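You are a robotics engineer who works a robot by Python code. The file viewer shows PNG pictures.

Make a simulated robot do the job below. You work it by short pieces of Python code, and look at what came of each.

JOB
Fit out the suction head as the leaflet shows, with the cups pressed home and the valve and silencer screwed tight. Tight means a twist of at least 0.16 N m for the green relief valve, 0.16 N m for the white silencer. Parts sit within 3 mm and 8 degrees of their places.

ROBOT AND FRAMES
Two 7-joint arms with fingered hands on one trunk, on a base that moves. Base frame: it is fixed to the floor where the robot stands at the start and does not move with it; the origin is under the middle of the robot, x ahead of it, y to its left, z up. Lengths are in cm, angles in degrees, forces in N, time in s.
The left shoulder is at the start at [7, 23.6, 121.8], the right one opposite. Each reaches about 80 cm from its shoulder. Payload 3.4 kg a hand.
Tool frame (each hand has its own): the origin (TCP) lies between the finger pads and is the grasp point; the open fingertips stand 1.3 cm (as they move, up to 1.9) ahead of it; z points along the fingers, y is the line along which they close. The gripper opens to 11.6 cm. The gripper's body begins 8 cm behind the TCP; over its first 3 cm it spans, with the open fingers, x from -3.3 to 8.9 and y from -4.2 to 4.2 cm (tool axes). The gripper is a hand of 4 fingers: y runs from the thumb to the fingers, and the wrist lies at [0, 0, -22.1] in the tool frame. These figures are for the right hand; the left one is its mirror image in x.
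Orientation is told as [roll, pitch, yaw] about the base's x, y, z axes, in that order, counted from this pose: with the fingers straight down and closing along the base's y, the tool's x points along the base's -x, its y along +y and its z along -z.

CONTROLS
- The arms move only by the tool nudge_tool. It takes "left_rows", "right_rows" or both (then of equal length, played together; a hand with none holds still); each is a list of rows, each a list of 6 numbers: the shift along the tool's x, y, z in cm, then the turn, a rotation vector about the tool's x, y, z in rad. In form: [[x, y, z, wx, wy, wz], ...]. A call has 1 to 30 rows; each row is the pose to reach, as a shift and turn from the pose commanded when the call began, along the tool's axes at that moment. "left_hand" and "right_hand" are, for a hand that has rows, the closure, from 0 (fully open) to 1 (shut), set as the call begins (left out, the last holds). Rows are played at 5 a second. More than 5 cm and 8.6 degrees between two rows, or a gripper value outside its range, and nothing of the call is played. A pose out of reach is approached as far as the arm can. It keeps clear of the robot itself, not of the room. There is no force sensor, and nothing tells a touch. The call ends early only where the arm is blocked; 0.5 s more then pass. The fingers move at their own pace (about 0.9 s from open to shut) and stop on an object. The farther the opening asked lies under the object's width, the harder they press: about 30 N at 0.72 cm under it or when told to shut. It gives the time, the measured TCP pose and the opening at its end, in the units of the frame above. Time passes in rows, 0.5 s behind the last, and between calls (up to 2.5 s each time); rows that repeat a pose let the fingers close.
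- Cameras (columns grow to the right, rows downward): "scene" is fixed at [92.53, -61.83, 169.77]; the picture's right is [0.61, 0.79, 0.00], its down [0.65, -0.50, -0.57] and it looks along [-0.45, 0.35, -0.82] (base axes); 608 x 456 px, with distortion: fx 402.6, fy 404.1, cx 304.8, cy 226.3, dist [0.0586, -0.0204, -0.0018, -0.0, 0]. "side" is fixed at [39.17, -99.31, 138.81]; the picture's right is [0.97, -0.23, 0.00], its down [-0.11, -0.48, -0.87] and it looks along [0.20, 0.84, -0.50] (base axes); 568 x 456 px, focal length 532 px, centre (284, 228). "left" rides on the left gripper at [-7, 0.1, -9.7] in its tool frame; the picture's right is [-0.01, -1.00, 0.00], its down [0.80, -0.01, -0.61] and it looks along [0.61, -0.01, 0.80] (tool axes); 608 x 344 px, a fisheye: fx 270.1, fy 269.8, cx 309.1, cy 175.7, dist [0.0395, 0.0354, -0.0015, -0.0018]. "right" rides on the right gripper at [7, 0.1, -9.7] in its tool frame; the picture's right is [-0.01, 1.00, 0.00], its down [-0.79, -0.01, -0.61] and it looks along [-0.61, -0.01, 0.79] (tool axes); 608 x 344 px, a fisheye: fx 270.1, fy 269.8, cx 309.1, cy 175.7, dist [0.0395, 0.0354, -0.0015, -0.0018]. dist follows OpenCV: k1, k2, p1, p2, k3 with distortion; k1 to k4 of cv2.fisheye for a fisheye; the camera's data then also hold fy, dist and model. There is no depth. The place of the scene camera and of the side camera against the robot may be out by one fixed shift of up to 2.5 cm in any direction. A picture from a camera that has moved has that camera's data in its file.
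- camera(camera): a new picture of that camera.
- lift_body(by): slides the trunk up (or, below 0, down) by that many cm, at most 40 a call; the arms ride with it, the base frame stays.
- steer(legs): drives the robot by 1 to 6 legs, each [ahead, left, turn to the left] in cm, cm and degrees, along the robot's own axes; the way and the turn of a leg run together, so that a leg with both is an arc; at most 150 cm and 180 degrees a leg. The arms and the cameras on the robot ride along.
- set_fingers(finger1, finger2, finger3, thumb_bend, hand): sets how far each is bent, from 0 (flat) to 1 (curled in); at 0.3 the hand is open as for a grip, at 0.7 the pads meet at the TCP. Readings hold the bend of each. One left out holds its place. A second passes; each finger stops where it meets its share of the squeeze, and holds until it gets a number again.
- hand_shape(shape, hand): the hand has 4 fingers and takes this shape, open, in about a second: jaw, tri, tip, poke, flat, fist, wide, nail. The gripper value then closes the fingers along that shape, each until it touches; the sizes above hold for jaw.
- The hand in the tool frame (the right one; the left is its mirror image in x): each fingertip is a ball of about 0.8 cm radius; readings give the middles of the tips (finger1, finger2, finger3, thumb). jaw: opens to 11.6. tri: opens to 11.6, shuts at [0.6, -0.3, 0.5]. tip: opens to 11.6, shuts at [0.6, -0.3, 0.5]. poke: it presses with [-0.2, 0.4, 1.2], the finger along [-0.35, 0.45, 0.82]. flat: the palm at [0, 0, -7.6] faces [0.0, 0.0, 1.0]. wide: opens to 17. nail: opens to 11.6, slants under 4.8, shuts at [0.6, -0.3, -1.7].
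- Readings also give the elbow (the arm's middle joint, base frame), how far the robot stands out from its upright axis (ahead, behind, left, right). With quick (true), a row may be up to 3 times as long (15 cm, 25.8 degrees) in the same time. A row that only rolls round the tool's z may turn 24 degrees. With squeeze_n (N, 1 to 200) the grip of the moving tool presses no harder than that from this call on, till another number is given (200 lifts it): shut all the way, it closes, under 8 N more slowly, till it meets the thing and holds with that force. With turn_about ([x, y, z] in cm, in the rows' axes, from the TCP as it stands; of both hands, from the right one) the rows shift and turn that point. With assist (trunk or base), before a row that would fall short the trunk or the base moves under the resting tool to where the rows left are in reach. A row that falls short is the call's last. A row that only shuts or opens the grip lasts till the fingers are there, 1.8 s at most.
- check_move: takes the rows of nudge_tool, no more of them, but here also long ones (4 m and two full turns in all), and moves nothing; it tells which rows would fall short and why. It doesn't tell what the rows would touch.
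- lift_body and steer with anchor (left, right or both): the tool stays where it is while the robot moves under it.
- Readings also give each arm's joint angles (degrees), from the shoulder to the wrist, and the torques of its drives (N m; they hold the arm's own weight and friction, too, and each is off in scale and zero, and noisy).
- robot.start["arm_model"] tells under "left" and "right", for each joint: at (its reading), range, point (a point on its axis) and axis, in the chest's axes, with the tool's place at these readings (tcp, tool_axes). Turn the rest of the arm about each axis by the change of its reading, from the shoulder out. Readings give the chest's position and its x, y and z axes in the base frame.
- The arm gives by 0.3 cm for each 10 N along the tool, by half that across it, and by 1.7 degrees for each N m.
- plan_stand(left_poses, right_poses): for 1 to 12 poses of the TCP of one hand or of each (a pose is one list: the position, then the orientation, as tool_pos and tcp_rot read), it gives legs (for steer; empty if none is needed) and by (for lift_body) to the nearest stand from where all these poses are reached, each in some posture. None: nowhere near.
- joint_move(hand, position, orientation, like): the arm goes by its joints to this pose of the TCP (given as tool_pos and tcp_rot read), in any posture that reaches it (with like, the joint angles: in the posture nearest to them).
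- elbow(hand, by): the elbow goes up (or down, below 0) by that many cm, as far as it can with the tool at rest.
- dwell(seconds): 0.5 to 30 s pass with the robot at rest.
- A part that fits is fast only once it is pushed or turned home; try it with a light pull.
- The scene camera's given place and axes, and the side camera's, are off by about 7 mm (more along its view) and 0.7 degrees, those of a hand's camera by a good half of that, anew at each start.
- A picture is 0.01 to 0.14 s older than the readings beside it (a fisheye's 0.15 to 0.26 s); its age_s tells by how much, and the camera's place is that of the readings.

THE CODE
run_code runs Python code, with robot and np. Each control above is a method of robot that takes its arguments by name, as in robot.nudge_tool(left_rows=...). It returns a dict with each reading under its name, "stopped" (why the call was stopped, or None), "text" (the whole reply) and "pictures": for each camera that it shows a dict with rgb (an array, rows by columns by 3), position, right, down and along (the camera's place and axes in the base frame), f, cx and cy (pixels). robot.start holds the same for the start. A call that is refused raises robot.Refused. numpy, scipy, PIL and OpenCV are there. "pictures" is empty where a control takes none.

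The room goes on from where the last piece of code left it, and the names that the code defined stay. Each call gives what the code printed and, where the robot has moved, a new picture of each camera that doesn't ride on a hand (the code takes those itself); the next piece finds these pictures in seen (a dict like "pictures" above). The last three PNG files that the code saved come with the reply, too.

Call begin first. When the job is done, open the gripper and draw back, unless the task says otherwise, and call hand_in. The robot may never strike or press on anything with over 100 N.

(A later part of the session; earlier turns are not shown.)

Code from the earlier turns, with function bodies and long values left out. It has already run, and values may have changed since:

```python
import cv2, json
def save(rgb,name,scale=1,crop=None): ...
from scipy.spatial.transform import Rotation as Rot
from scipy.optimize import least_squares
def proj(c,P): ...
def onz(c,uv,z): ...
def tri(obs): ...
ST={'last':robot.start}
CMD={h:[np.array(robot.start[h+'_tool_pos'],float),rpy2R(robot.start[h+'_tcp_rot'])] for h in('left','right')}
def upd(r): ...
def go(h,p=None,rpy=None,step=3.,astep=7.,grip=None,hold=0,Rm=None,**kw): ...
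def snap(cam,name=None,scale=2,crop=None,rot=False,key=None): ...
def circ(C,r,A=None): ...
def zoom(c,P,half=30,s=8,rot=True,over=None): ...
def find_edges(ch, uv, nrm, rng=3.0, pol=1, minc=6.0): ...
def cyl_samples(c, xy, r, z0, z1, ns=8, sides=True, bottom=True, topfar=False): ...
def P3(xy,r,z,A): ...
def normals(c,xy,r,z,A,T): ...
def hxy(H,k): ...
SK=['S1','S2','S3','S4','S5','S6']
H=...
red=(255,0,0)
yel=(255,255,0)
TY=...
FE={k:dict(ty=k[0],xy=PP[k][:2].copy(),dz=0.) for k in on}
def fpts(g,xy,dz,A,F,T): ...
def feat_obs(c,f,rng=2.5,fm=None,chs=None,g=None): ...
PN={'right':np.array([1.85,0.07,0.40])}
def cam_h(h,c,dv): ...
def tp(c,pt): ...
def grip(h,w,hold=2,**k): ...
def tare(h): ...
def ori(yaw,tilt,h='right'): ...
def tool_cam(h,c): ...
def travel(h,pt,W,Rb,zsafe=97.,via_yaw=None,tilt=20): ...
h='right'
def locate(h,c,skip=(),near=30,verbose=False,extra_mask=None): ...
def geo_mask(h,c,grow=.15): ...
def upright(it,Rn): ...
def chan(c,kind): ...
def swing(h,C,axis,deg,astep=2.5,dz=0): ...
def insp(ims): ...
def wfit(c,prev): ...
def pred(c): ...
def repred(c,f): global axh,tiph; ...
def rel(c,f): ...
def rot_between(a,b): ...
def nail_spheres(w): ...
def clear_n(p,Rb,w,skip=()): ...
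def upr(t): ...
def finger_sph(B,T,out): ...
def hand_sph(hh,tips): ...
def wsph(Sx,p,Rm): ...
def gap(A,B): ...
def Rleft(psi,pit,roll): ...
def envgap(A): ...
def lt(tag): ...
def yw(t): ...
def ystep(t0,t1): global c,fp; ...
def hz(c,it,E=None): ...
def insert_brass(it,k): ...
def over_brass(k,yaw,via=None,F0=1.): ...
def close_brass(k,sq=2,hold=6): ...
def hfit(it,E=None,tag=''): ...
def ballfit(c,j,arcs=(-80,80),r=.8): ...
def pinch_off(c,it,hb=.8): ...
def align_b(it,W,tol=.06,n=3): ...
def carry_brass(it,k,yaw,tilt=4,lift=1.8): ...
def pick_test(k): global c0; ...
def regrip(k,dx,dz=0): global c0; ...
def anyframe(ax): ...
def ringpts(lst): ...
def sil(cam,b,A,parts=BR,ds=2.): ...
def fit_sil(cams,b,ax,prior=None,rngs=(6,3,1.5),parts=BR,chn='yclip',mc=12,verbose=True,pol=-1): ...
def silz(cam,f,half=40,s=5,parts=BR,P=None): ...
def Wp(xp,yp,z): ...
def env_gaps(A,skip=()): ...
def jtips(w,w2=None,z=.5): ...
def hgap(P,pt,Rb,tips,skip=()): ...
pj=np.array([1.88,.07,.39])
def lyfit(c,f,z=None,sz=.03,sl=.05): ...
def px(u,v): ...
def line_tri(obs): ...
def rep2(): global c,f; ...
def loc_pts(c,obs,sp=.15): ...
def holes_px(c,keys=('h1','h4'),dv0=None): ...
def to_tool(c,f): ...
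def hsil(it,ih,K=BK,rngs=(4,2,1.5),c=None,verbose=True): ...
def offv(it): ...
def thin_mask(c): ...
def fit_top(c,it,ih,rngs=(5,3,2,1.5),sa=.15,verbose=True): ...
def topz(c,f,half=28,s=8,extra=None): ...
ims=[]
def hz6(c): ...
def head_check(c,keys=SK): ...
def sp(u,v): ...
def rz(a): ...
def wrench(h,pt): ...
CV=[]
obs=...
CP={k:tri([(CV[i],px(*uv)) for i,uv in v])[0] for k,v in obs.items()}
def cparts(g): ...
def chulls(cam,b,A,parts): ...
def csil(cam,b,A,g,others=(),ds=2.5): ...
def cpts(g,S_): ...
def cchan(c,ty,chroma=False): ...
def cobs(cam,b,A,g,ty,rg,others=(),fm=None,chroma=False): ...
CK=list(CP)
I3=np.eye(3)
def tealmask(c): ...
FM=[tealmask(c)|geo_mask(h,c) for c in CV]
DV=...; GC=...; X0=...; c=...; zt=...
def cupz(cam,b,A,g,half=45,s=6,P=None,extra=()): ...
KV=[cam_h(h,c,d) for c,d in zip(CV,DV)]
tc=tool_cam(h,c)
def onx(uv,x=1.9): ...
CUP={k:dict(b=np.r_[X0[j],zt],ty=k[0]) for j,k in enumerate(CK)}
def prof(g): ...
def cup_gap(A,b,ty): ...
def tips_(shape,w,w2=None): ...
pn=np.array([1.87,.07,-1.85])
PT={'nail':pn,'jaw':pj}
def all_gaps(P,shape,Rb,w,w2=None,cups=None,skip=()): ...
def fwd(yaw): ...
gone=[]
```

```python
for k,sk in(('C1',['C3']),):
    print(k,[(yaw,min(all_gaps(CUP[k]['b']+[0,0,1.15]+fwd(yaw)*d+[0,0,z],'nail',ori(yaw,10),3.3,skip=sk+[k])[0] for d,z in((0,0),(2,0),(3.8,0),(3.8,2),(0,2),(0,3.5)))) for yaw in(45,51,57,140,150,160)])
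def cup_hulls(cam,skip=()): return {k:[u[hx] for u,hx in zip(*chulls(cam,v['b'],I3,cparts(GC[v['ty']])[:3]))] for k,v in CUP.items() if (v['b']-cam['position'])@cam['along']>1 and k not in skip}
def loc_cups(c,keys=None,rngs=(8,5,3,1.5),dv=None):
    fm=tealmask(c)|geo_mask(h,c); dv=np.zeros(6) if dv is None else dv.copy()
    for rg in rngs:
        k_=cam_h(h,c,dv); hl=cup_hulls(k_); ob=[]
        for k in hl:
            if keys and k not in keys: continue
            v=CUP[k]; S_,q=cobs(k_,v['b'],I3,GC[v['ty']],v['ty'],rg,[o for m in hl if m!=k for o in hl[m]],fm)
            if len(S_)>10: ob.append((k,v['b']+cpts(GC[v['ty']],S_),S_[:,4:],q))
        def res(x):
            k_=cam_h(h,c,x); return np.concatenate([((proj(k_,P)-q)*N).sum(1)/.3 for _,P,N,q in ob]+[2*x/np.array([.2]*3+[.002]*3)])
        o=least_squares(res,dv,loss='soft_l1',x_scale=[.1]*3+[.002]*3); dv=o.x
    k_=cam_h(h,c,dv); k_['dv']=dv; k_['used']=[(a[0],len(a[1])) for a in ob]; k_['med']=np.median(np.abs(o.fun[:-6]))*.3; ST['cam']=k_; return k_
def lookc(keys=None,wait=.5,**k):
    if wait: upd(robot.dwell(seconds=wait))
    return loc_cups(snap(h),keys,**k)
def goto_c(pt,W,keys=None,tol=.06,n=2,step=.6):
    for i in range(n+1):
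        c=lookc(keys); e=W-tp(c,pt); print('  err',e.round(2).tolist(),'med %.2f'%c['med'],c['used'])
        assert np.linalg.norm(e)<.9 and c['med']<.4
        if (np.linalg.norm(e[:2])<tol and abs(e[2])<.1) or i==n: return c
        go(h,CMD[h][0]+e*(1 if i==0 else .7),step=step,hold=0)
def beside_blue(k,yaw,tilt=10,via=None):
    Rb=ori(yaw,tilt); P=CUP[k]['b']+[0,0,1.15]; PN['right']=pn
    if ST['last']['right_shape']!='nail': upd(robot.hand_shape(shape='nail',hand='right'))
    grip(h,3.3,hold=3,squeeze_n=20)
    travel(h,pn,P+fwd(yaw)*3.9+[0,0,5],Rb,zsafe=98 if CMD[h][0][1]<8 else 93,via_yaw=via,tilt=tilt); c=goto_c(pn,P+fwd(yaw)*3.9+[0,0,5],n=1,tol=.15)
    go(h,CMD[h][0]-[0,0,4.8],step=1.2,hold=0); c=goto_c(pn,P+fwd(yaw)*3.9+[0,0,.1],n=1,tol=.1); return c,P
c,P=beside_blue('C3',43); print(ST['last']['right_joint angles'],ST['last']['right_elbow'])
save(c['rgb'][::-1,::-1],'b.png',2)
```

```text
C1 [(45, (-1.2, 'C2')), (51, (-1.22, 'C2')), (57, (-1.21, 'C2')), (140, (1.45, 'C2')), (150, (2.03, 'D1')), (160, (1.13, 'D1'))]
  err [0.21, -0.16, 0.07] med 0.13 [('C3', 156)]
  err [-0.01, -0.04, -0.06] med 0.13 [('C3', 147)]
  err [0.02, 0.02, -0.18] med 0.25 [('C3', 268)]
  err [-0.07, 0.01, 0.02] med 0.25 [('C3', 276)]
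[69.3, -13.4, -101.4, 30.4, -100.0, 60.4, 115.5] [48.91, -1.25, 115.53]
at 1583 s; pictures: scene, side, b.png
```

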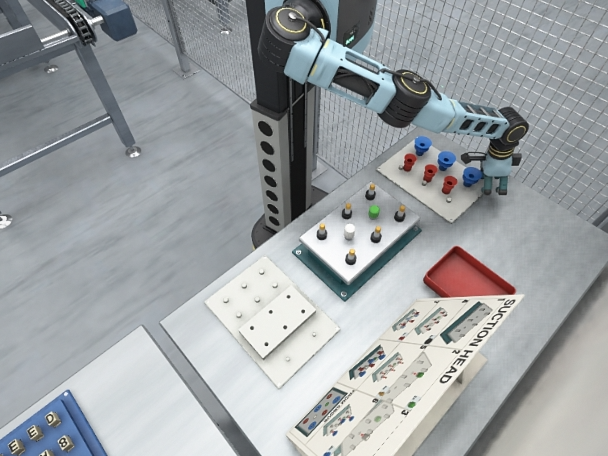

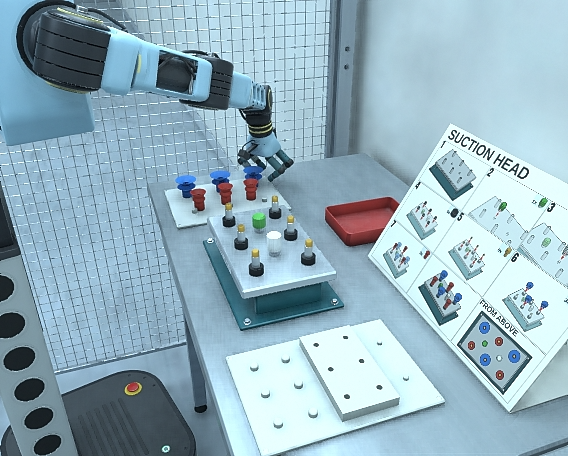

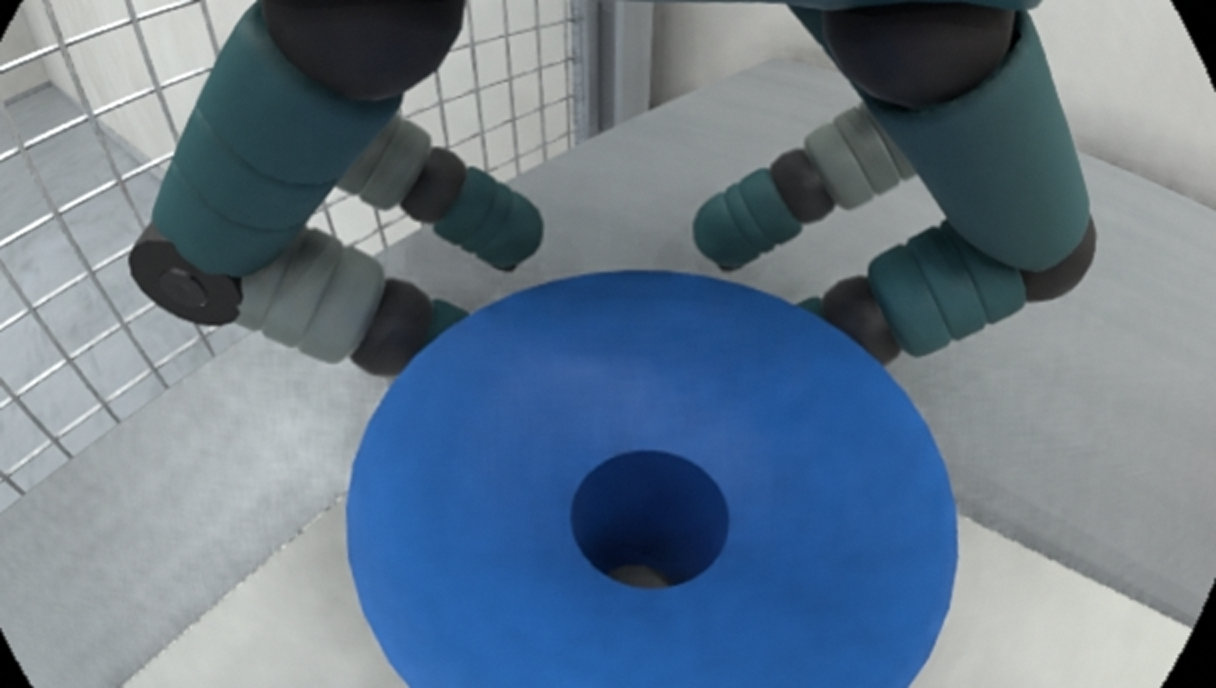

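```python
def slide_in(k,yaw,P):
    tare(h)
    for d in(1.9,0):
        c=ST['cam']; go(h,CMD[h][0]+P+fwd(yaw)*d+[0,0,.05]-tp(c,pn),step=.5,hold=0); c=lookc(dv=c['dv']); F=wrench(h,pn)[0]; print('  at',(tp(c,pn)-P).round(2),'F',F.round(1),'med %.2f'%c['med'])
        assert np.linalg.norm(F)<6
    return goto_c(pn,P,tol=.05,n=3)
c=slide_in('C3',43,P)
save(cupz(c,CUP['C3']['b'],I3,GC['C'],110,3),'a.png'); save(c['rgb'][::-1,::-1],'b.png',2)
```

```text
at [1.38 1.21 0.04] F [-0.1 -0.1  0.7] med 0.20
  at [-0.04  0.1   0.01] F [ 0.  -0.3  1.7] med 0.25
  err [0.04, -0.02, -0.04] med 0.26 [('C2', 90), ('C3', 110), ('D3', 139)]
at 1588 s; pictures: scene, side, a.png, b.png
```

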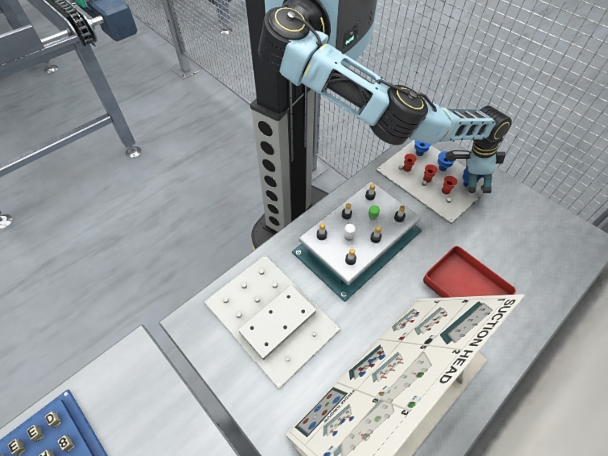

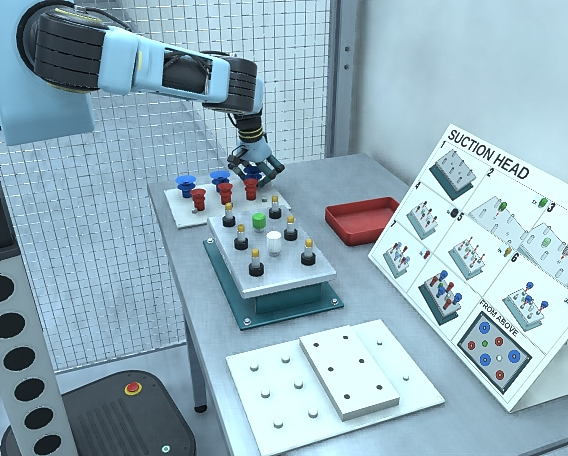

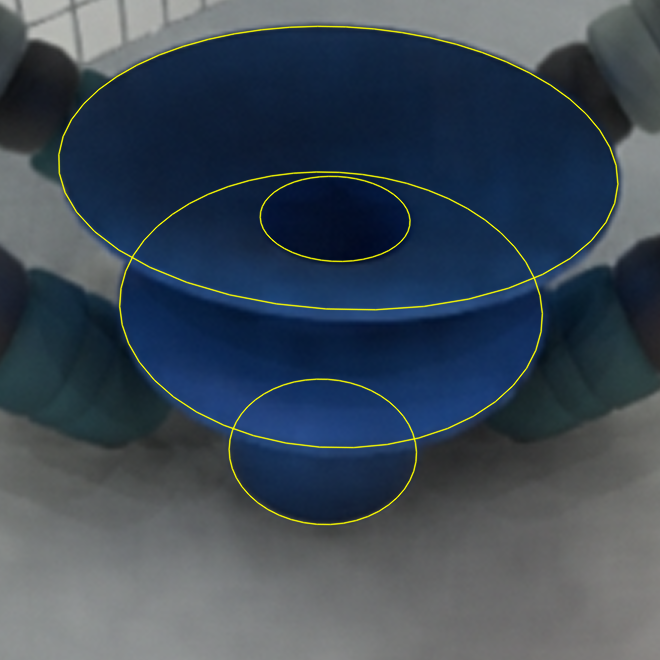

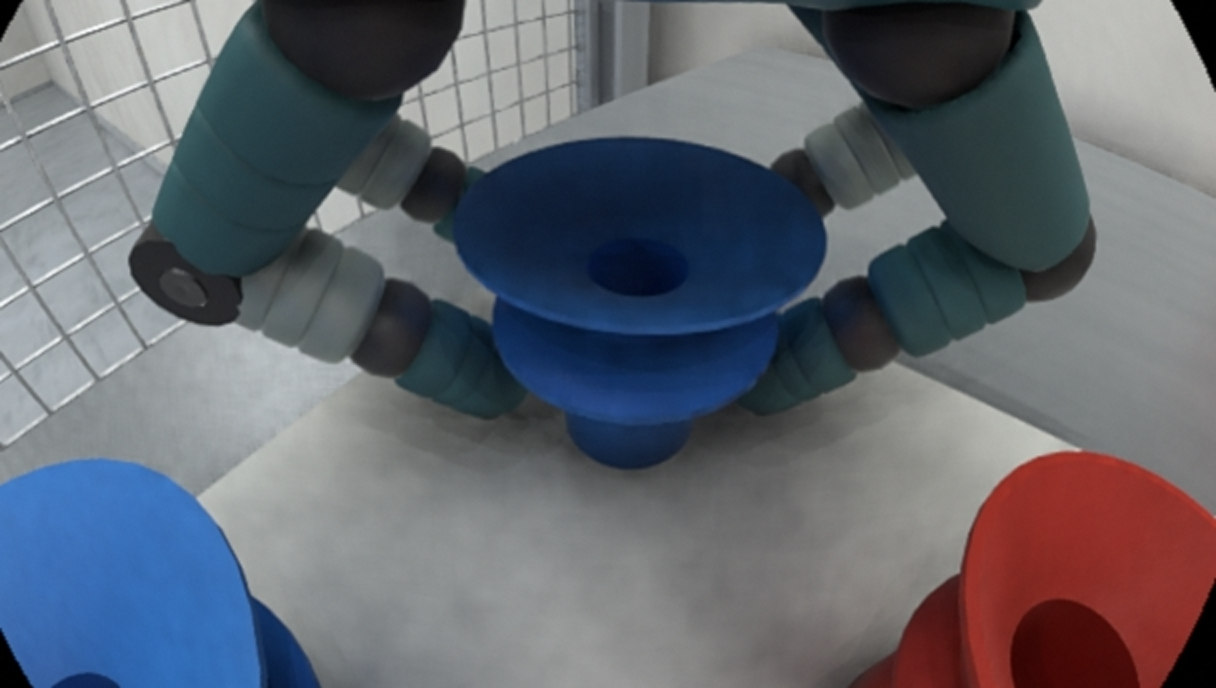

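```python
def fit_cup(c,it,ih,ty,rngs=(6,3,1.5),sv=.04,chroma=False,verbose=True):
    tc=tool_cam(h,c); A0=anyframe(it['ax']); g=GC[ty]; pv=it['b']+1.15*it['ax']; x=np.zeros(5); fm=tealmask(c)|geo_mask(h,c,.05)*0
    def pose(x): A=Rot.from_rotvec(A0@np.r_[x[3:],0]).as_matrix()@A0; return pv+x[:3]-1.15*A[:,2],A
    for rg in rngs:
        bb,A=pose(x); S_,q=cobs(tc,bb,A,g,ty,rg,(),fm,chroma); L=cpts(g,S_); N=S_[:,4:]
        def res(x):
            bb,A=pose(x); return np.r_[((proj(tc,bb+L@A.T)-q)*N).sum(1)/.3,3*((bb-ih['b'])@ih['ax'])/sv,2*(A[:,2]-ih['ax'])/.15,x*.01]
        o=least_squares(res,x,loss='soft_l1',x_scale=[.1]*3+[.05]*2); x=o.x
    bb,A=pose(x); f=dict(b=bb,ax=A[:,2],n=[int((S_[:,0]==i).sum()) for i in range(4)],med=np.median(np.abs(o.fun[:len(L)]))*.3)
    if verbose: print('   cup base moved in hand',(bb-ih['b']).round(2),'tilt %.1f'%np.degrees(np.arccos(min(1,A[:,2]@ih['ax']))),'n',f['n'],'med %.2f'%f['med'],'w',ST['last']['right_width'])
    return f
def cup_hz(c,f,ty,S=None,half=105,s=3):
    tc=tool_cam(h,c); p,Rt=c['tool'] if 'tool' in c else (None,None); ex=[]
    if S is not None: ex=[((circ(np.r_[S,z],r)-p)@Rt,red) for r,z in((.53,93.58),(.7,92.58),(1.29,90.5))]
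    return cupz(tc,f['b'],anyframe(f['ax']),GC[ty],half,s,P=f['b']+f['ax']*1.5,extra=ex)
def take_cup(k,sq=12):
    c=ST['cam']; ih=to_tool(c,dict(b=CUP[k]['b'],ax=np.array([0,0,1.]))); ty=CUP[k]['ty']
    go(h,grip=1.,hold=5,squeeze_n=sq); c=snap(h); it=fit_cup(c,ih,ih,ty); r=ST['last']; print(r['right_fingertips'])
    go(h,CMD[h][0]+[0,0,1.6],step=.5,hold=1); c=snap(h); it=fit_cup(c,it,ih,ty); ims.append(cup_hz(c,it,ty)); CUP.pop(k); return it,ih
ims=[]; it,ih=take_cup('C3'); it2=fit_cup(snap(h),it,ih,'C',chroma=True)
save(np.hstack(ims),'a.png')
```

```text
cup base moved in hand [ 0.07  0.07 -0.18] tilt 0.9 n [22, 1, 114, 13] med 0.13 w 1.33
[[1.9, 1.84, -1.81], [-1.9, 0.57, -1.91], [-1.89, -0.52, -1.87], [1.84, -1.72, -1.88]]
   cup base moved in hand [ 0.07  0.08 -0.18] tilt 1.2 n [9, 3, 110, 12] med 0.13 w 1.26
   cup base moved in hand [ 0.07  0.09 -0.17] tilt 1.1 n [37, 27, 126, 11] med 0.25 w 1.26
at 1591 s; pictures: scene, side, a.png
```

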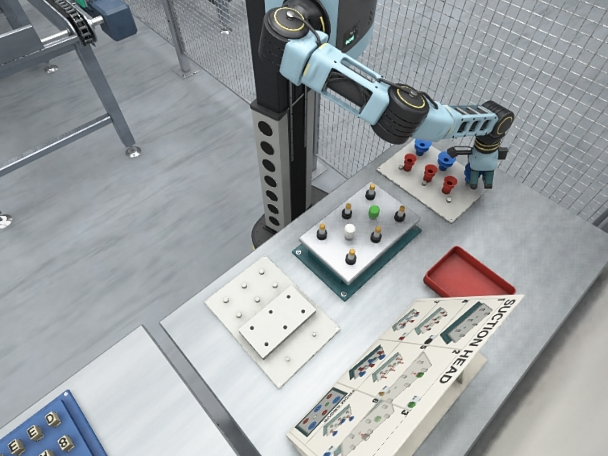

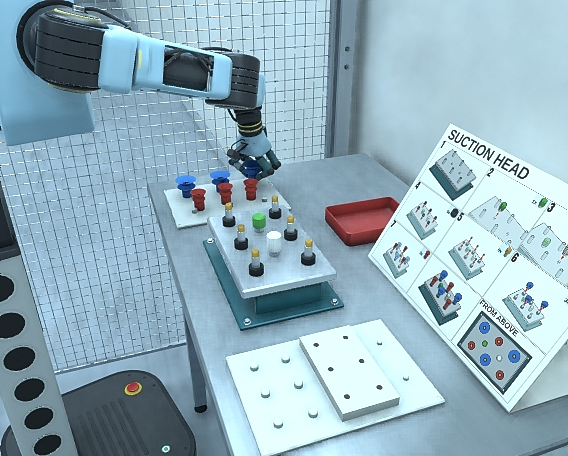

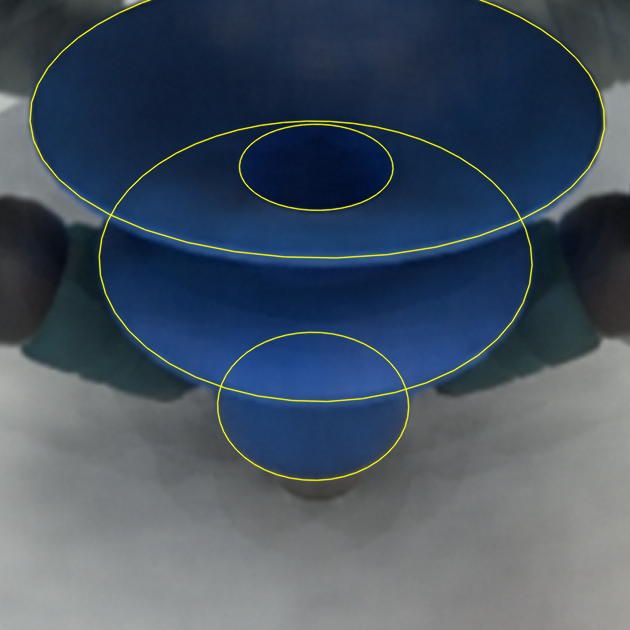

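```python
def lookh(it,ty,wait=.5,skip=(),verbose=False):
    if wait: upd(robot.dwell(seconds=wait))
    c=snap(h); m=geo_mask(h,c); tc=tool_cam(h,c)
    if it is not None:
        mm=np.zeros_like(m)
        for u,hx in zip(*chulls(tc,it['b'],anyframe(it['ax']),cparts(GC[ty])[:3])): cv2.fillConvexPoly(mm,np.int32(u[hx]),1)
        m=m|cv2.dilate(mm,np.ones((9,9),np.uint8))
    k0=cam_h(h,c,np.zeros(6)); mm=np.zeros_like(m)
    for k,v in CUP.items():
        if (v['b']+[0,0,4.5]-k0['position'])@k0['along']>2 and k[0]=='S':
            for u,hx in zip(*chulls(k0,v['b'],I3,cparts(GC[v['ty']])[:3])): cv2.fillConvexPoly(mm,np.int32(np.clip(u[hx],-2000,2000)),1)
    m=m|cv2.dilate(mm,np.ones((7,7),np.uint8))
    c=locate(h,c,extra_mask=m,skip=skip,verbose=verbose); ST['cam']=c; return c
def over_stem(it,ih,ty,k,yaw,tilt,zs=99.5,via=None):
    Sx=hxy(H,k); Rb=upright(it,ori(yaw,tilt)); shape=ST['last']['right_shape']; pt=PT[shape]
    print('gaps',all_gaps(np.r_[Sx,90.5]+Rb@(pt-it['b']),shape,Rb,2.,0.,skip=(k,))[:3],'open',all_gaps(np.r_[Sx,90.5]+Rb@(pt-it['b']),shape,Rb,3.3 if shape=='nail' else 4.4,skip=(k,))[:3])
    travel(h,it['b'],np.r_[Sx,94.6],Rb,zsafe=zs-1.15,via_yaw=via,tilt=tilt); W=np.r_[Sx,93.95]
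    for i in range(5):
        c=lookh(it,ty,verbose=i==0); it=fit_cup(c,it,ih,ty); e=W-tp(c,it['b']); print('  err',e.round(2).tolist(),'axis',(c['tool'][1]@it['ax'])[:2].round(3).tolist(),'med %.2f'%c['med'],c['used'])
        assert np.linalg.norm(e[:2])<.7 and it['med']<.4
        if np.linalg.norm(e[:2])<.05 and abs(e[2])<.15 or i==4: break
        go(h,CMD[h][0]+e*(1 if i<2 else .7),step=.5,hold=0)
    ims.append(cup_hz(c,it,ty,Sx)); return c,it
ims=[]
try: c,it=over_stem(it,ih,'C','S4',43,10)
finally: save(np.hstack(ims),'a.png'); save(ST['cam']['rgb'][::-1,::-1],'b.png',2)
```

```text
gaps [(0.14, 'rS4'), (1.4, 'plate'), (2.57, 'column')] open [(0.5, 'rS4'), (1.38, 'plate'), (2.57, 'column')]
  loc dv [0.14 0.13 0.01] [ 0. -0. -0.] med 0.06 ['rS4']
   cup base moved in hand [ 0.04  0.06 -0.15] tilt 0.7 n [27, 2, 109, 16] med 0.12 w 1.25
  err [-0.27, -0.34, -0.66] axis [0.007, -0.001] med 0.06 ['rS4']
   cup base moved in hand [ 0.04  0.06 -0.15] tilt 0.7 n [37, 3, 106, 16] med 0.13 w 1.25
  err [0.06, 0.01, -0.14] axis [0.01, -0.001] med 0.13 ['rS4']
   cup base moved in hand [ 0.04  0.06 -0.15] tilt 0.7 n [37, 2, 107, 15] med 0.12 w 1.25
  err [-0.03, -0.02, 0.14] axis [0.008, 0.001] med 0.13 ['rS4']
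at 1601 s; pictures: scene, side, a.png, b.png
```

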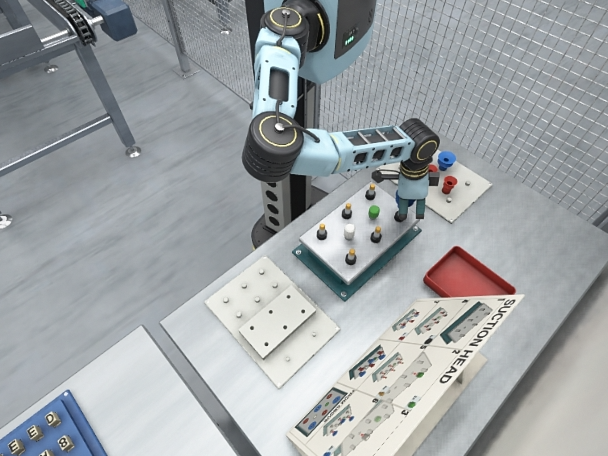

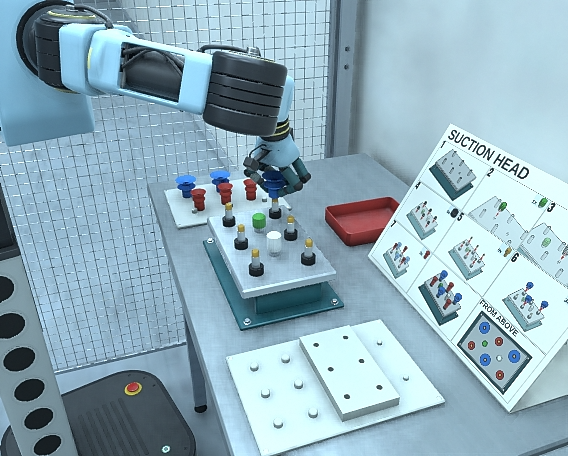

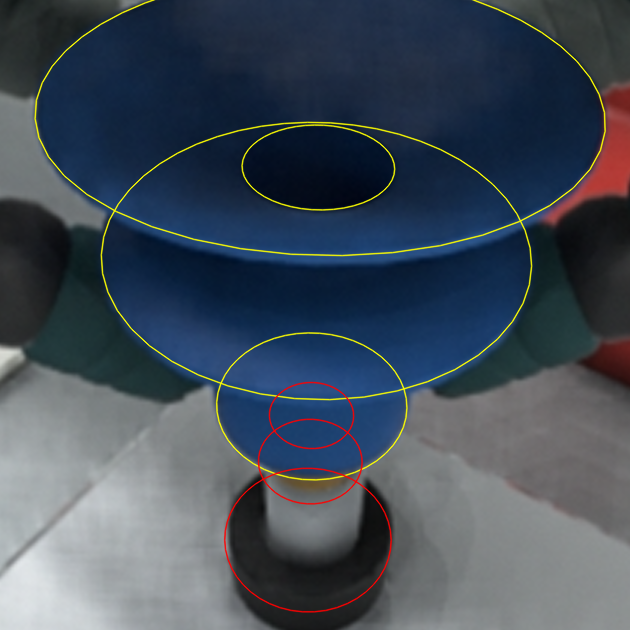

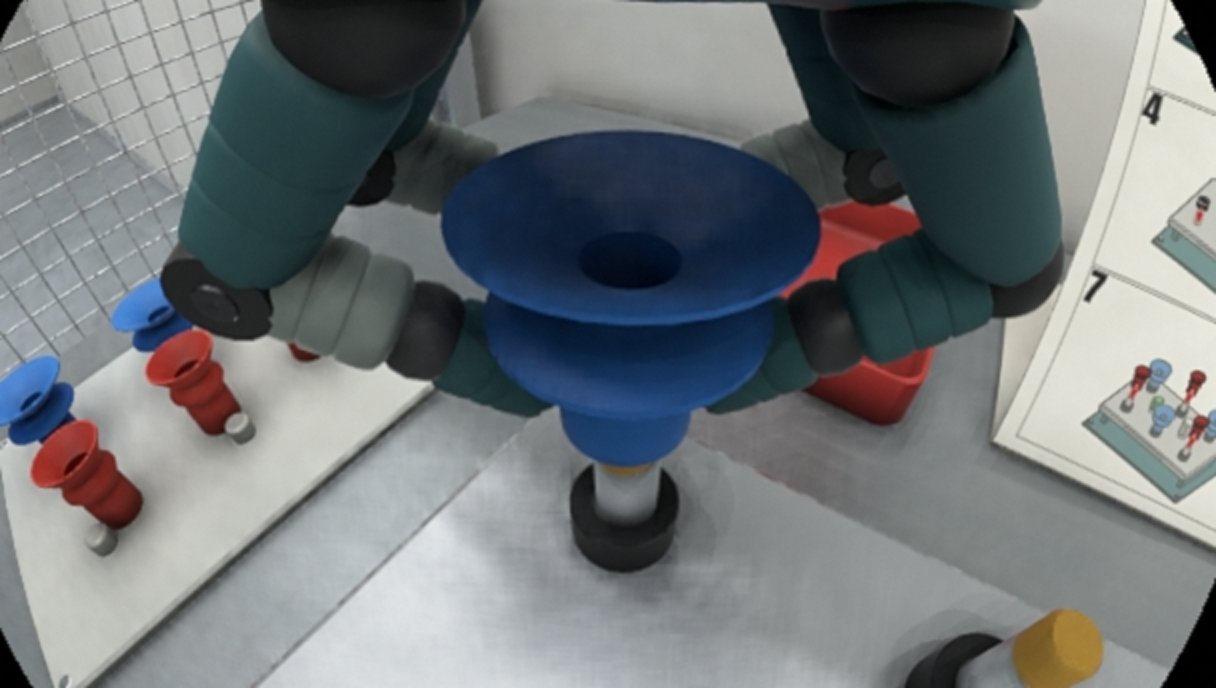

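```python
Sx=hxy(H,'S4'); ov=[(circ(np.r_[Sx,92.58],.63),red),(circ(np.r_[Sx,90.5],.7),(0,255,0)),(circ(np.r_[FE['rS4']['xy'],89.17],1.29),yel),(circ(np.r_[FE['rS4']['xy'],90.52],1.29),yel)]
S5_=hxy(H,'S5')
save(np.hstack([zoom(c,np.r_[Sx,91],40,9,over=ov),zoom(c,np.r_[S5_,93],40,9,over=[(circ(np.r_[S5_,92.58],.63),red),(circ(np.r_[S5_,93.58],.53),red)])]),'a.png')
print(FE['rS4'],TY['R'],H); print(tp(c,it['b']),c['dv'])
```

```text
{'ty': 'R', 'xy': array([61.07, -5.68]), 'dz': 6.170000000000002, 'top': False} {'ch': 'light', 'pol': 1, 'mc': 20, 'g': array([ 1.28,  1.29, 84.34,  1.28, 83.05])} [ 57.16 -15.24   6.35   9.61   9.01  92.58  89.17   0.7    0.47]
[60.97 -5.73 93.81] [ 0.19  0.11  0.02  0.   -0.   -0.  ]
at 1601 s; pictures: a.png
```

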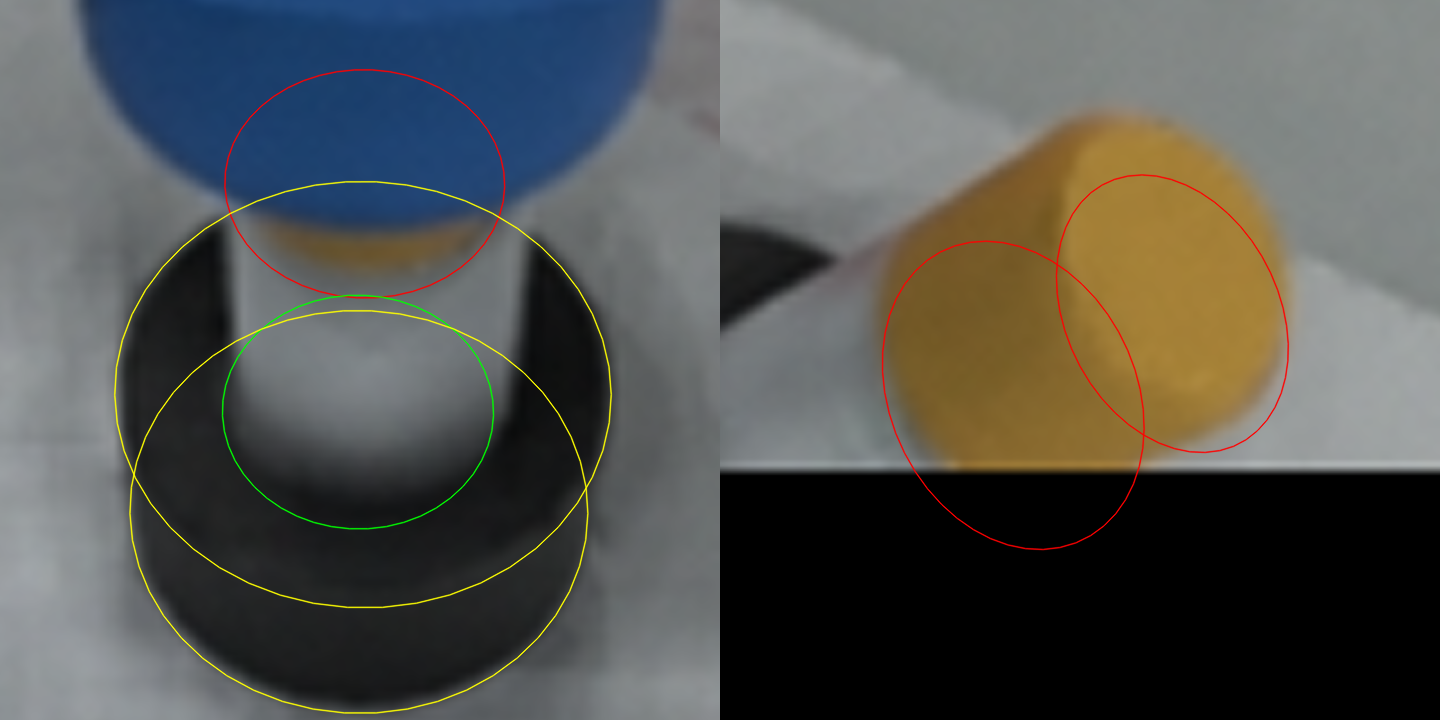

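```python
BH=[ringpts([(.63,.01),(.63,.87),(.53,1.)])]
def loc_all(c,it=None,ty=None,rngs=(6,4,2.5,1.5),skip=(),verbose=False,dv=None):
    m=geo_mask(h,c)|tealmask(c); tc=tool_cam(h,c); dv=np.zeros(6) if dv is None else dv.copy()
    def paint(cam,b,A,t,mm):
        for u,hx in zip(*chulls(cam,b,A,cparts(GC[t])[:3])): cv2.fillConvexPoly(mm,np.int32(np.clip(u[hx],-2000,2000)),1)
    if it is not None:
        mm=np.zeros_like(m); paint(tc,it['b'],anyframe(it['ax']),ty,mm); m=m|cv2.dilate(mm,np.ones((5,5),np.uint8))
    chs={k:chan(c,k) for k in('green','light','yclip')}
    def infront(k_,P): d=P-k_['position']; return d@k_['along']>.25*np.linalg.norm(d) and np.linalg.norm(d)<36
    for rg in rngs:
        k_=cam_h(h,c,dv); ob=[]; vis={k:v for k,v in CUP.items() if infront(k_,v['b']) and infront(k_,v['b']+[0,0,4.5])}
        hl={k:[u[hx] for u,hx in zip(*chulls(k_,v['b'],I3,cparts(GC[v['ty']])[:3]))] for k,v in vis.items()}; mm=np.zeros_like(m)
        for k,v in vis.items():
            if k[0]=='S': paint(k_,v['b'],I3,v['ty'],mm)
            if k in skip: continue
            S_,q=cobs(k_,v['b'],I3,GC[v['ty']],v['ty'],rg,[o for n in hl if n!=k for o in hl[n]],m); S_,q=S_[::3],q[::3]
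            if len(S_)>6: ob.append((k,v['b']+cpts(GC[v['ty']],S_),S_[:,4:],q,.25 if k[0]!='S' else .6))
        m2=m|cv2.dilate(mm,np.ones((5,5),np.uint8))
        def add(name,P,N,ch,pol,mc,w,nmin):
            q,ok,_=find_edges(chs[ch],proj(k_,P),N,rg,pol,mc); ui=np.clip(np.int32(q+.5),0,[607,343]); ok&=m2[ui[:,1],ui[:,0]]==0
            if ok.sum()>=nmin: ob.append((name,P[ok],N[ok],q[ok],w))
        for k in SK:
            b=np.r_[hxy(H,k),92.58]
            if not infront(k_,b) or k in CUP or k in skip: continue
            L,N=sil(k_,b,I3,BH); add('b'+k,b+L,N,'yclip',-1,14,.8,5)
            A_,F_,T_=cyl_samples(k_,b[:2],.7,0,0,ns=10,bottom=False); z=90.7+1.8*F_; u,N=normals(k_,b[:2],.7,z,A_,T_); add('s'+k,P3(b[:2],.7,z,A_),N,'light',-1,28,1.,5)
        for k,f in FE.items():
            if k in skip or k[0]=='h' or not infront(k_,np.r_[f['xy'],90]): continue
            o=feat_obs(k_,f,rg,m2,chs)
            if o is not None: ob.append((k,fpts(TY[f['ty']]['g'],f['xy'],f['dz'],*o[:3])[0],o[4],o[3],1. if k=='V' else .3))
        def res(x):
            k2=cam_h(h,c,x); return np.concatenate([w*((proj(k2,P)-q)*N).sum(1)/.3 for _,P,N,q,w in ob]+[2*x/np.array([.15]*3+[.002]*3)])
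        o=least_squares(res,dv,loss='soft_l1',x_scale=[.1]*3+[.002]*3); dv=o.x
    k_=cam_h(h,c,dv); k_['dv']=dv; k_['used']=[a[0] for a in ob]; k_['med']=np.median(np.abs(o.fun[:-6]))*.3 if ob else 9; ST['cam']=k_
    if verbose: print('  dv',dv[:3].round(2),np.degrees(dv[3:]).round(2),[(n,len(P),round(float(np.median(np.abs(((proj(k_,P)-q)*N).sum(1)))),1)) for n,P,N,q,w in ob])
    return k_
c=loc_all(c,it,'C',verbose=True); print(tp(c,it['b'])-np.r_[Sx,93.58])
save(np.hstack([zoom(c,np.r_[Sx,91],40,7,over=ov),zoom(c,np.r_[S5_,93],40,7,over=[(circ(np.r_[S5_,92.58],.63),red),(circ(np.r_[S5_,93.58],.53),red)])]),'a.png')
```

```text
dv [ 0.05 -0.27  0.22] [ 0.59 -0.01 -0.22] [('bS4', 10, 0.2), ('sS4', 15, 0.2), ('bS5', 39, 0.1), ('sS5', 6, 0.3)]
[-0.14 -0.07  0.31]
at 1601 s; pictures: a.png
```

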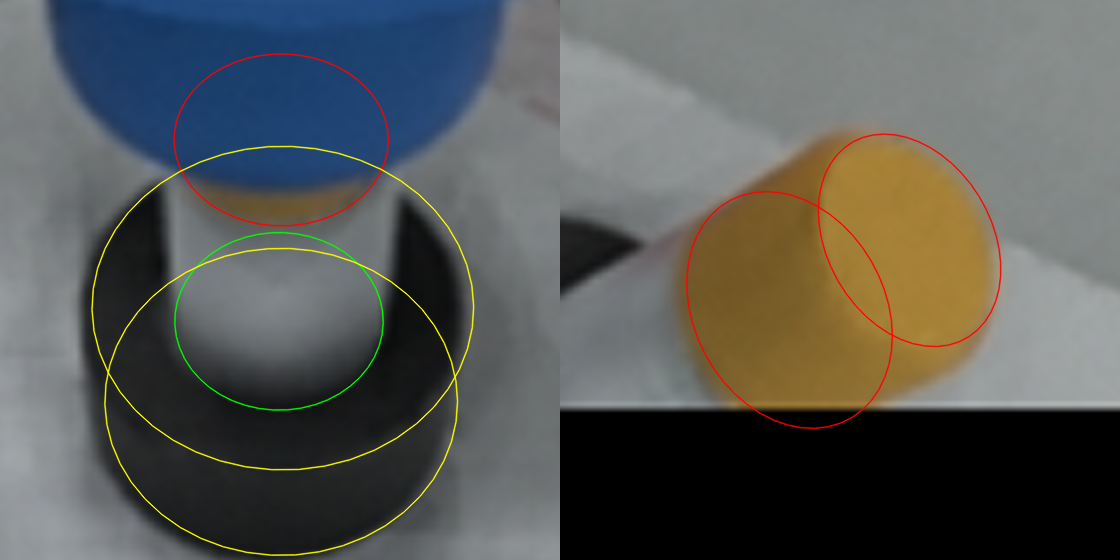

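```python
def lookh(it,ty,wait=.5,**k):
    if wait: upd(robot.dwell(seconds=wait))
    return loc_all(snap(h),it,ty,**k)
def lower_cup(it,ih,ty,k,steps,fmax=5.,corr=.5):
    Sx=hxy(H,k); c=ST['cam']
    for dz in steps:
        e=np.r_[Sx-tp(c,it['b'])[:2],0]; e=corr*e if np.linalg.norm(e)<.3 else 0*e
        go(h,CMD[h][0]+e-[0,0,dz],step=.2,hold=0); c=lookh(it,ty,dv=c['dv']); f=fit_cup(c,it,ih,ty,rngs=(4,2,1.5),verbose=False,sv=.3); F=wrench(h,it['b'])[0]
        print('  base',(tp(c,f['b'])-np.r_[Sx,90.5]).round(2),'cmdz %.2f'%((CMD[h][0]+CMD[h][1]@it['b'])[2]-90.5),'F',F.round(1),'in hand',(f['b']-ih['b']).round(2),'axis',(c['tool'][1]@f['ax'])[:2].round(2),'w',ST['last']['right_width'],c['used']); it=f
        if F[2]<-fmax or np.linalg.norm(F[:2])>8: return c,it,False
    return c,it,True
ims=[]; go(h,CMD[h][0]+[.11,.05,0],hold=0); c=lookh(it,'C',verbose=True); print(tp(c,it['b'])-np.r_[Sx,93.58]); tare(h)
c,it,ok=lower_cup(it,ih,'C','S4',[.3,.25,.3,.4,.25,.3]); ims.append(cup_hz(c,it,'C',Sx)); save(np.hstack(ims),'a.png')
```

```text
dv [-0.02 -0.05  0.16] [ 1.27 -0.01 -0.1 ] [('bS4', 12, 0.2), ('sS4', 14, 0.3), ('bS5', 38, 0.1), ('sS5', 6, 0.4)]
[-0.08 -0.07  0.34]
  base [-0.11  0.01  2.91] cmdz 2.98 F [-0.1 -0.   0.1] in hand [ 0.04  0.06 -0.15] axis [ 0.01 -0.  ] w 1.25 ['D1', 'D2', 'sS4', 'bS5']
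  base [-0.04  0.01  2.72] cmdz 2.73 F [-0.1 -0.1  0.3] in hand [ 0.04  0.07 -0.16] axis [ 0.01 -0.  ] w 1.25 ['D1', 'D2', 'sS4', 'bS5', 'sS5']
  base [ 0.01 -0.07  2.38] cmdz 2.43 F [ 0.  -0.1  0.3] in hand [ 0.04  0.07 -0.16] axis [ 0.01 -0.  ] w 1.25 ['D1', 'D2', 'sS4', 'bS5', 'sS5']
  base [ 0.18 -0.25  1.84] cmdz 2.03 F [-0.1 -0.1  0.5] in hand [ 0.04  0.06 -0.16] axis [ 0.01 -0.01] w 1.25 ['D1', 'D2', 'bS5']
  base [ 0.15 -0.19  1.63] cmdz 1.78 F [-0.2  0.1  0.2] in hand [ 0.08  0.07 -0.17] axis [0.03 0.01] w 1.26 ['C2', 'D1', 'D2', 'bS5']
  base [ 0.06 -0.22  1.36] cmdz 1.49 F [-0.5  1.7 -0.6] in hand [ 0.18  0.04 -0.19] axis [0.09 0.05] w 1.22 ['C2', 'D1', 'D2', 'bS5']
at 1609 s; pictures: scene, side, a.png
```

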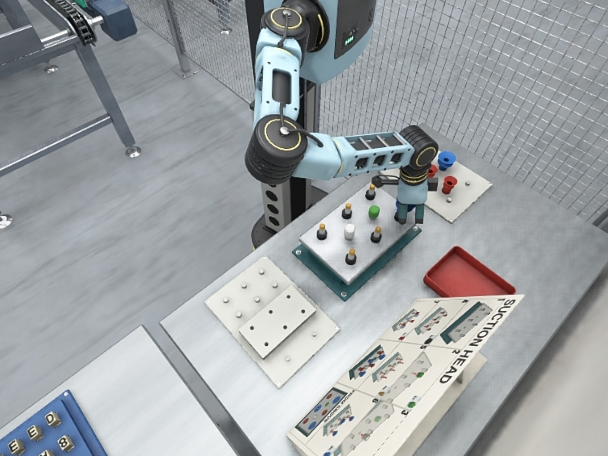

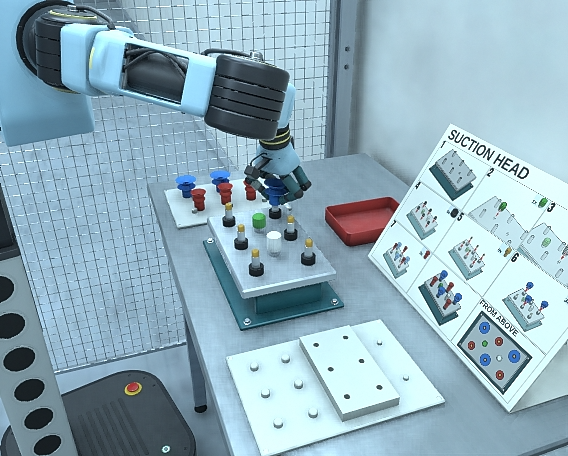

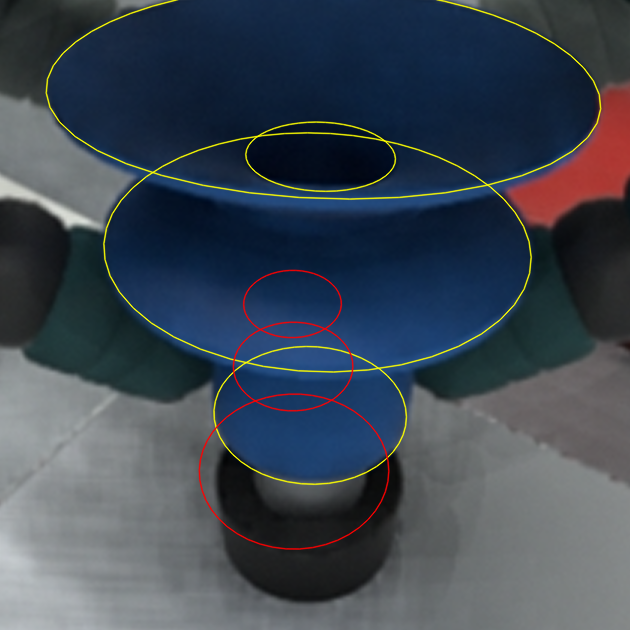

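```python
def down_cup(it,ih,ty,k,steps,fmax=5.):
    Sx=hxy(H,k)
    for dz in steps:
        ax=CMD[h][1]@it['ax']; e=-.9*np.r_[ax[:2],0]; e=e if np.linalg.norm(e)>.025 else 0*e
        go(h,CMD[h][0]+e-[0,0,dz],step=.2,hold=1); c=snap(h); c=cam_h(h,c,np.zeros(6)); f=fit_cup(c,it,ih,ty,rngs=(5,2,1.5),verbose=False,sv=.3); F=wrench(h,it['b'])[0]
        print('  base',(tp(c,f['b'])-np.r_[Sx,90.5]).round(2),'cmdz %.2f'%((CMD[h][0]+CMD[h][1]@it['b'])[2]-90.5),'F',F.round(1),'in hand',(f['b']-ih['b']).round(2),'axis',(c['tool'][1]@f['ax'])[:2].round(2),'w',ST['last']['right_width']); it=f
        if F[2]<-fmax or np.linalg.norm(F[:2])>9: return c,it,False
    return c,it,True
ims=[]; go(h,CMD[h][0]+[.02,-.08,0],hold=0)
c,it,ok=down_cup(it,ih,'C','S4',[0,.2,.25,.25,.2,.2,.15,.15,.15]); ims.append(cup_hz(c,it,'C',Sx)); save(np.hstack(ims),'a.png')
```

```text
base [-0.09  0.02  1.6 ] cmdz 1.49 F [-0.1  0.9 -1.6] in hand [ 0.1   0.05 -0.15] axis [0.05 0.01] w 1.21
  base [-0.09 -0.03  1.38] cmdz 1.26 F [-1.1  1.3 -2.5] in hand [-0.    0.03 -0.13] axis [-0.01 -0.03] w 1.21
  base [-0.07 -0.02  1.19] cmdz 1.01 F [-2.5  1.6 -0.6] in hand [-0.    0.   -0.13] axis [-0.01 -0.02] w 1.22
  base [-0.07 -0.    1.05] cmdz 0.77 F [-1.4  2.1 -3. ] in hand [ 0.02 -0.   -0.18] axis [-0.01 -0.  ] w 1.24
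  base [-0.05 -0.11  0.82] cmdz 0.61 F [-1.9  1.5 -2.5] in hand [ 0.04 -0.   -0.19] axis [0.   0.01] w 1.24
  base [-0.1  -0.05  0.63] cmdz 0.41 F [-1.6  2.  -3.1] in hand [ 0.02 -0.   -0.19] axis [-0.01 -0.  ] w 1.24
  base [-0.11 -0.09  0.45] cmdz 0.26 F [-2.3  1.9 -3. ] in hand [ 0.04 -0.   -0.19] axis [0.   0.01] w 1.25
  base [-0.04 -0.05  0.32] cmdz 0.12 F [-2.7  1.7 -3.5] in hand [ 0.01 -0.   -0.19] axis [-0.01 -0.  ] w 1.25
  base [-0.03 -0.07  0.19] cmdz -0.03 F [-2.2  2.4 -3.4] in hand [ 0.01 -0.   -0.19] axis [-0.01 -0.  ] w 1.25
at 1616 s; pictures: scene, side, a.png
```

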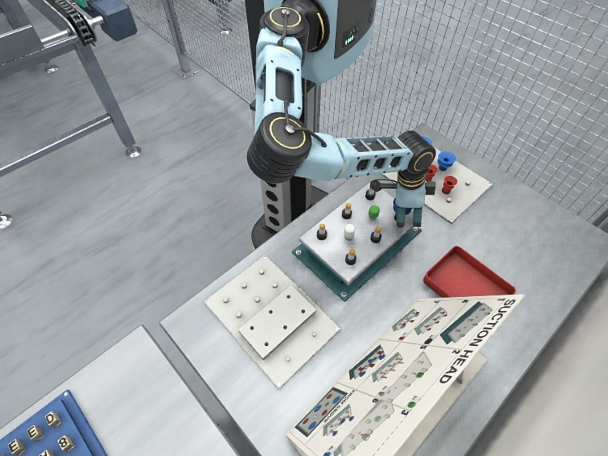

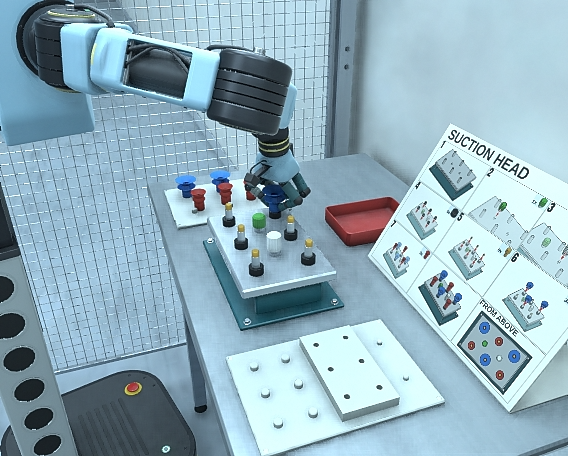

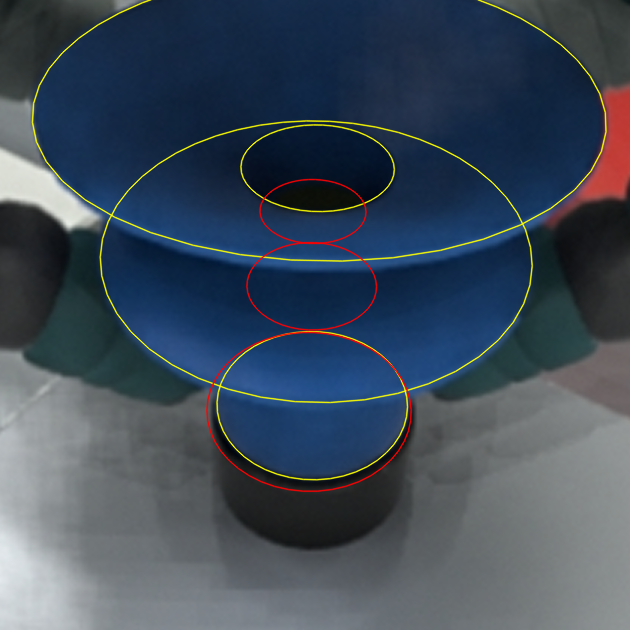

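```python
ims=[]; go(h,CMD[h][0]+[.05,-.05,0],hold=0)
c,it,ok=down_cup(it,ih,'C','S4',[.1]*8,fmax=14); ims.append(cup_hz(c,it,'C',Sx)); save(np.hstack(ims),'a.png'); print(ST['last']['right_fingertips'])
```

```text
base [ 0.03 -0.03  0.1 ] cmdz -0.13 F [-2.  1. -4.] in hand [ 0.01  0.02 -0.19] axis [-0.  0.] w 1.25
  base [-0.   -0.07  0.15] cmdz -0.23 F [-1.   1.2 -5.3] in hand [ 0.02  0.02 -0.25] axis [-0.  0.] w 1.27
  base [-0.02 -0.08  0.13] cmdz -0.27 F [-1.9  1.4 -6.5] in hand [ 0.02  0.02 -0.28] axis [0. 0.] w 1.33
  base [ 0.03 -0.13  0.09] cmdz -0.34 F [-2.1  0.7 -9.3] in hand [ 0.01  0.01 -0.32] axis [-0.  0.] w 1.34
  base [-0.01 -0.1   0.1 ] cmdz -0.40 F [ -2.2   1.4 -10.1] in hand [-0.01  0.03 -0.39] axis [-0.  0.] w 1.34
  base [-0.03 -0.03  0.12] cmdz -0.43 F [ -3.1   1.4 -12.6] in hand [-0.    0.02 -0.41] axis [-0.  0.] w 1.39
  base [-0.03 -0.09  0.14] cmdz -0.51 F [ -3.2   1.3 -13.2] in hand [ 0.08  0.02 -0.53] axis [0.   0.01] w 1.4
  base [-0.15 -0.13  0.05] cmdz -0.51 F [ -3.3   1.3 -14.1] in hand [ 0.01  0.   -0.56] axis [-0.    0.01] w 1.39
[[1.88, 1.61, -2.05], [-1.9, 0.57, -1.91], [-1.89, -0.52, -1.87], [1.9, -1.68, -1.87]]
at 1620 s; pictures: scene, side, a.png
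```

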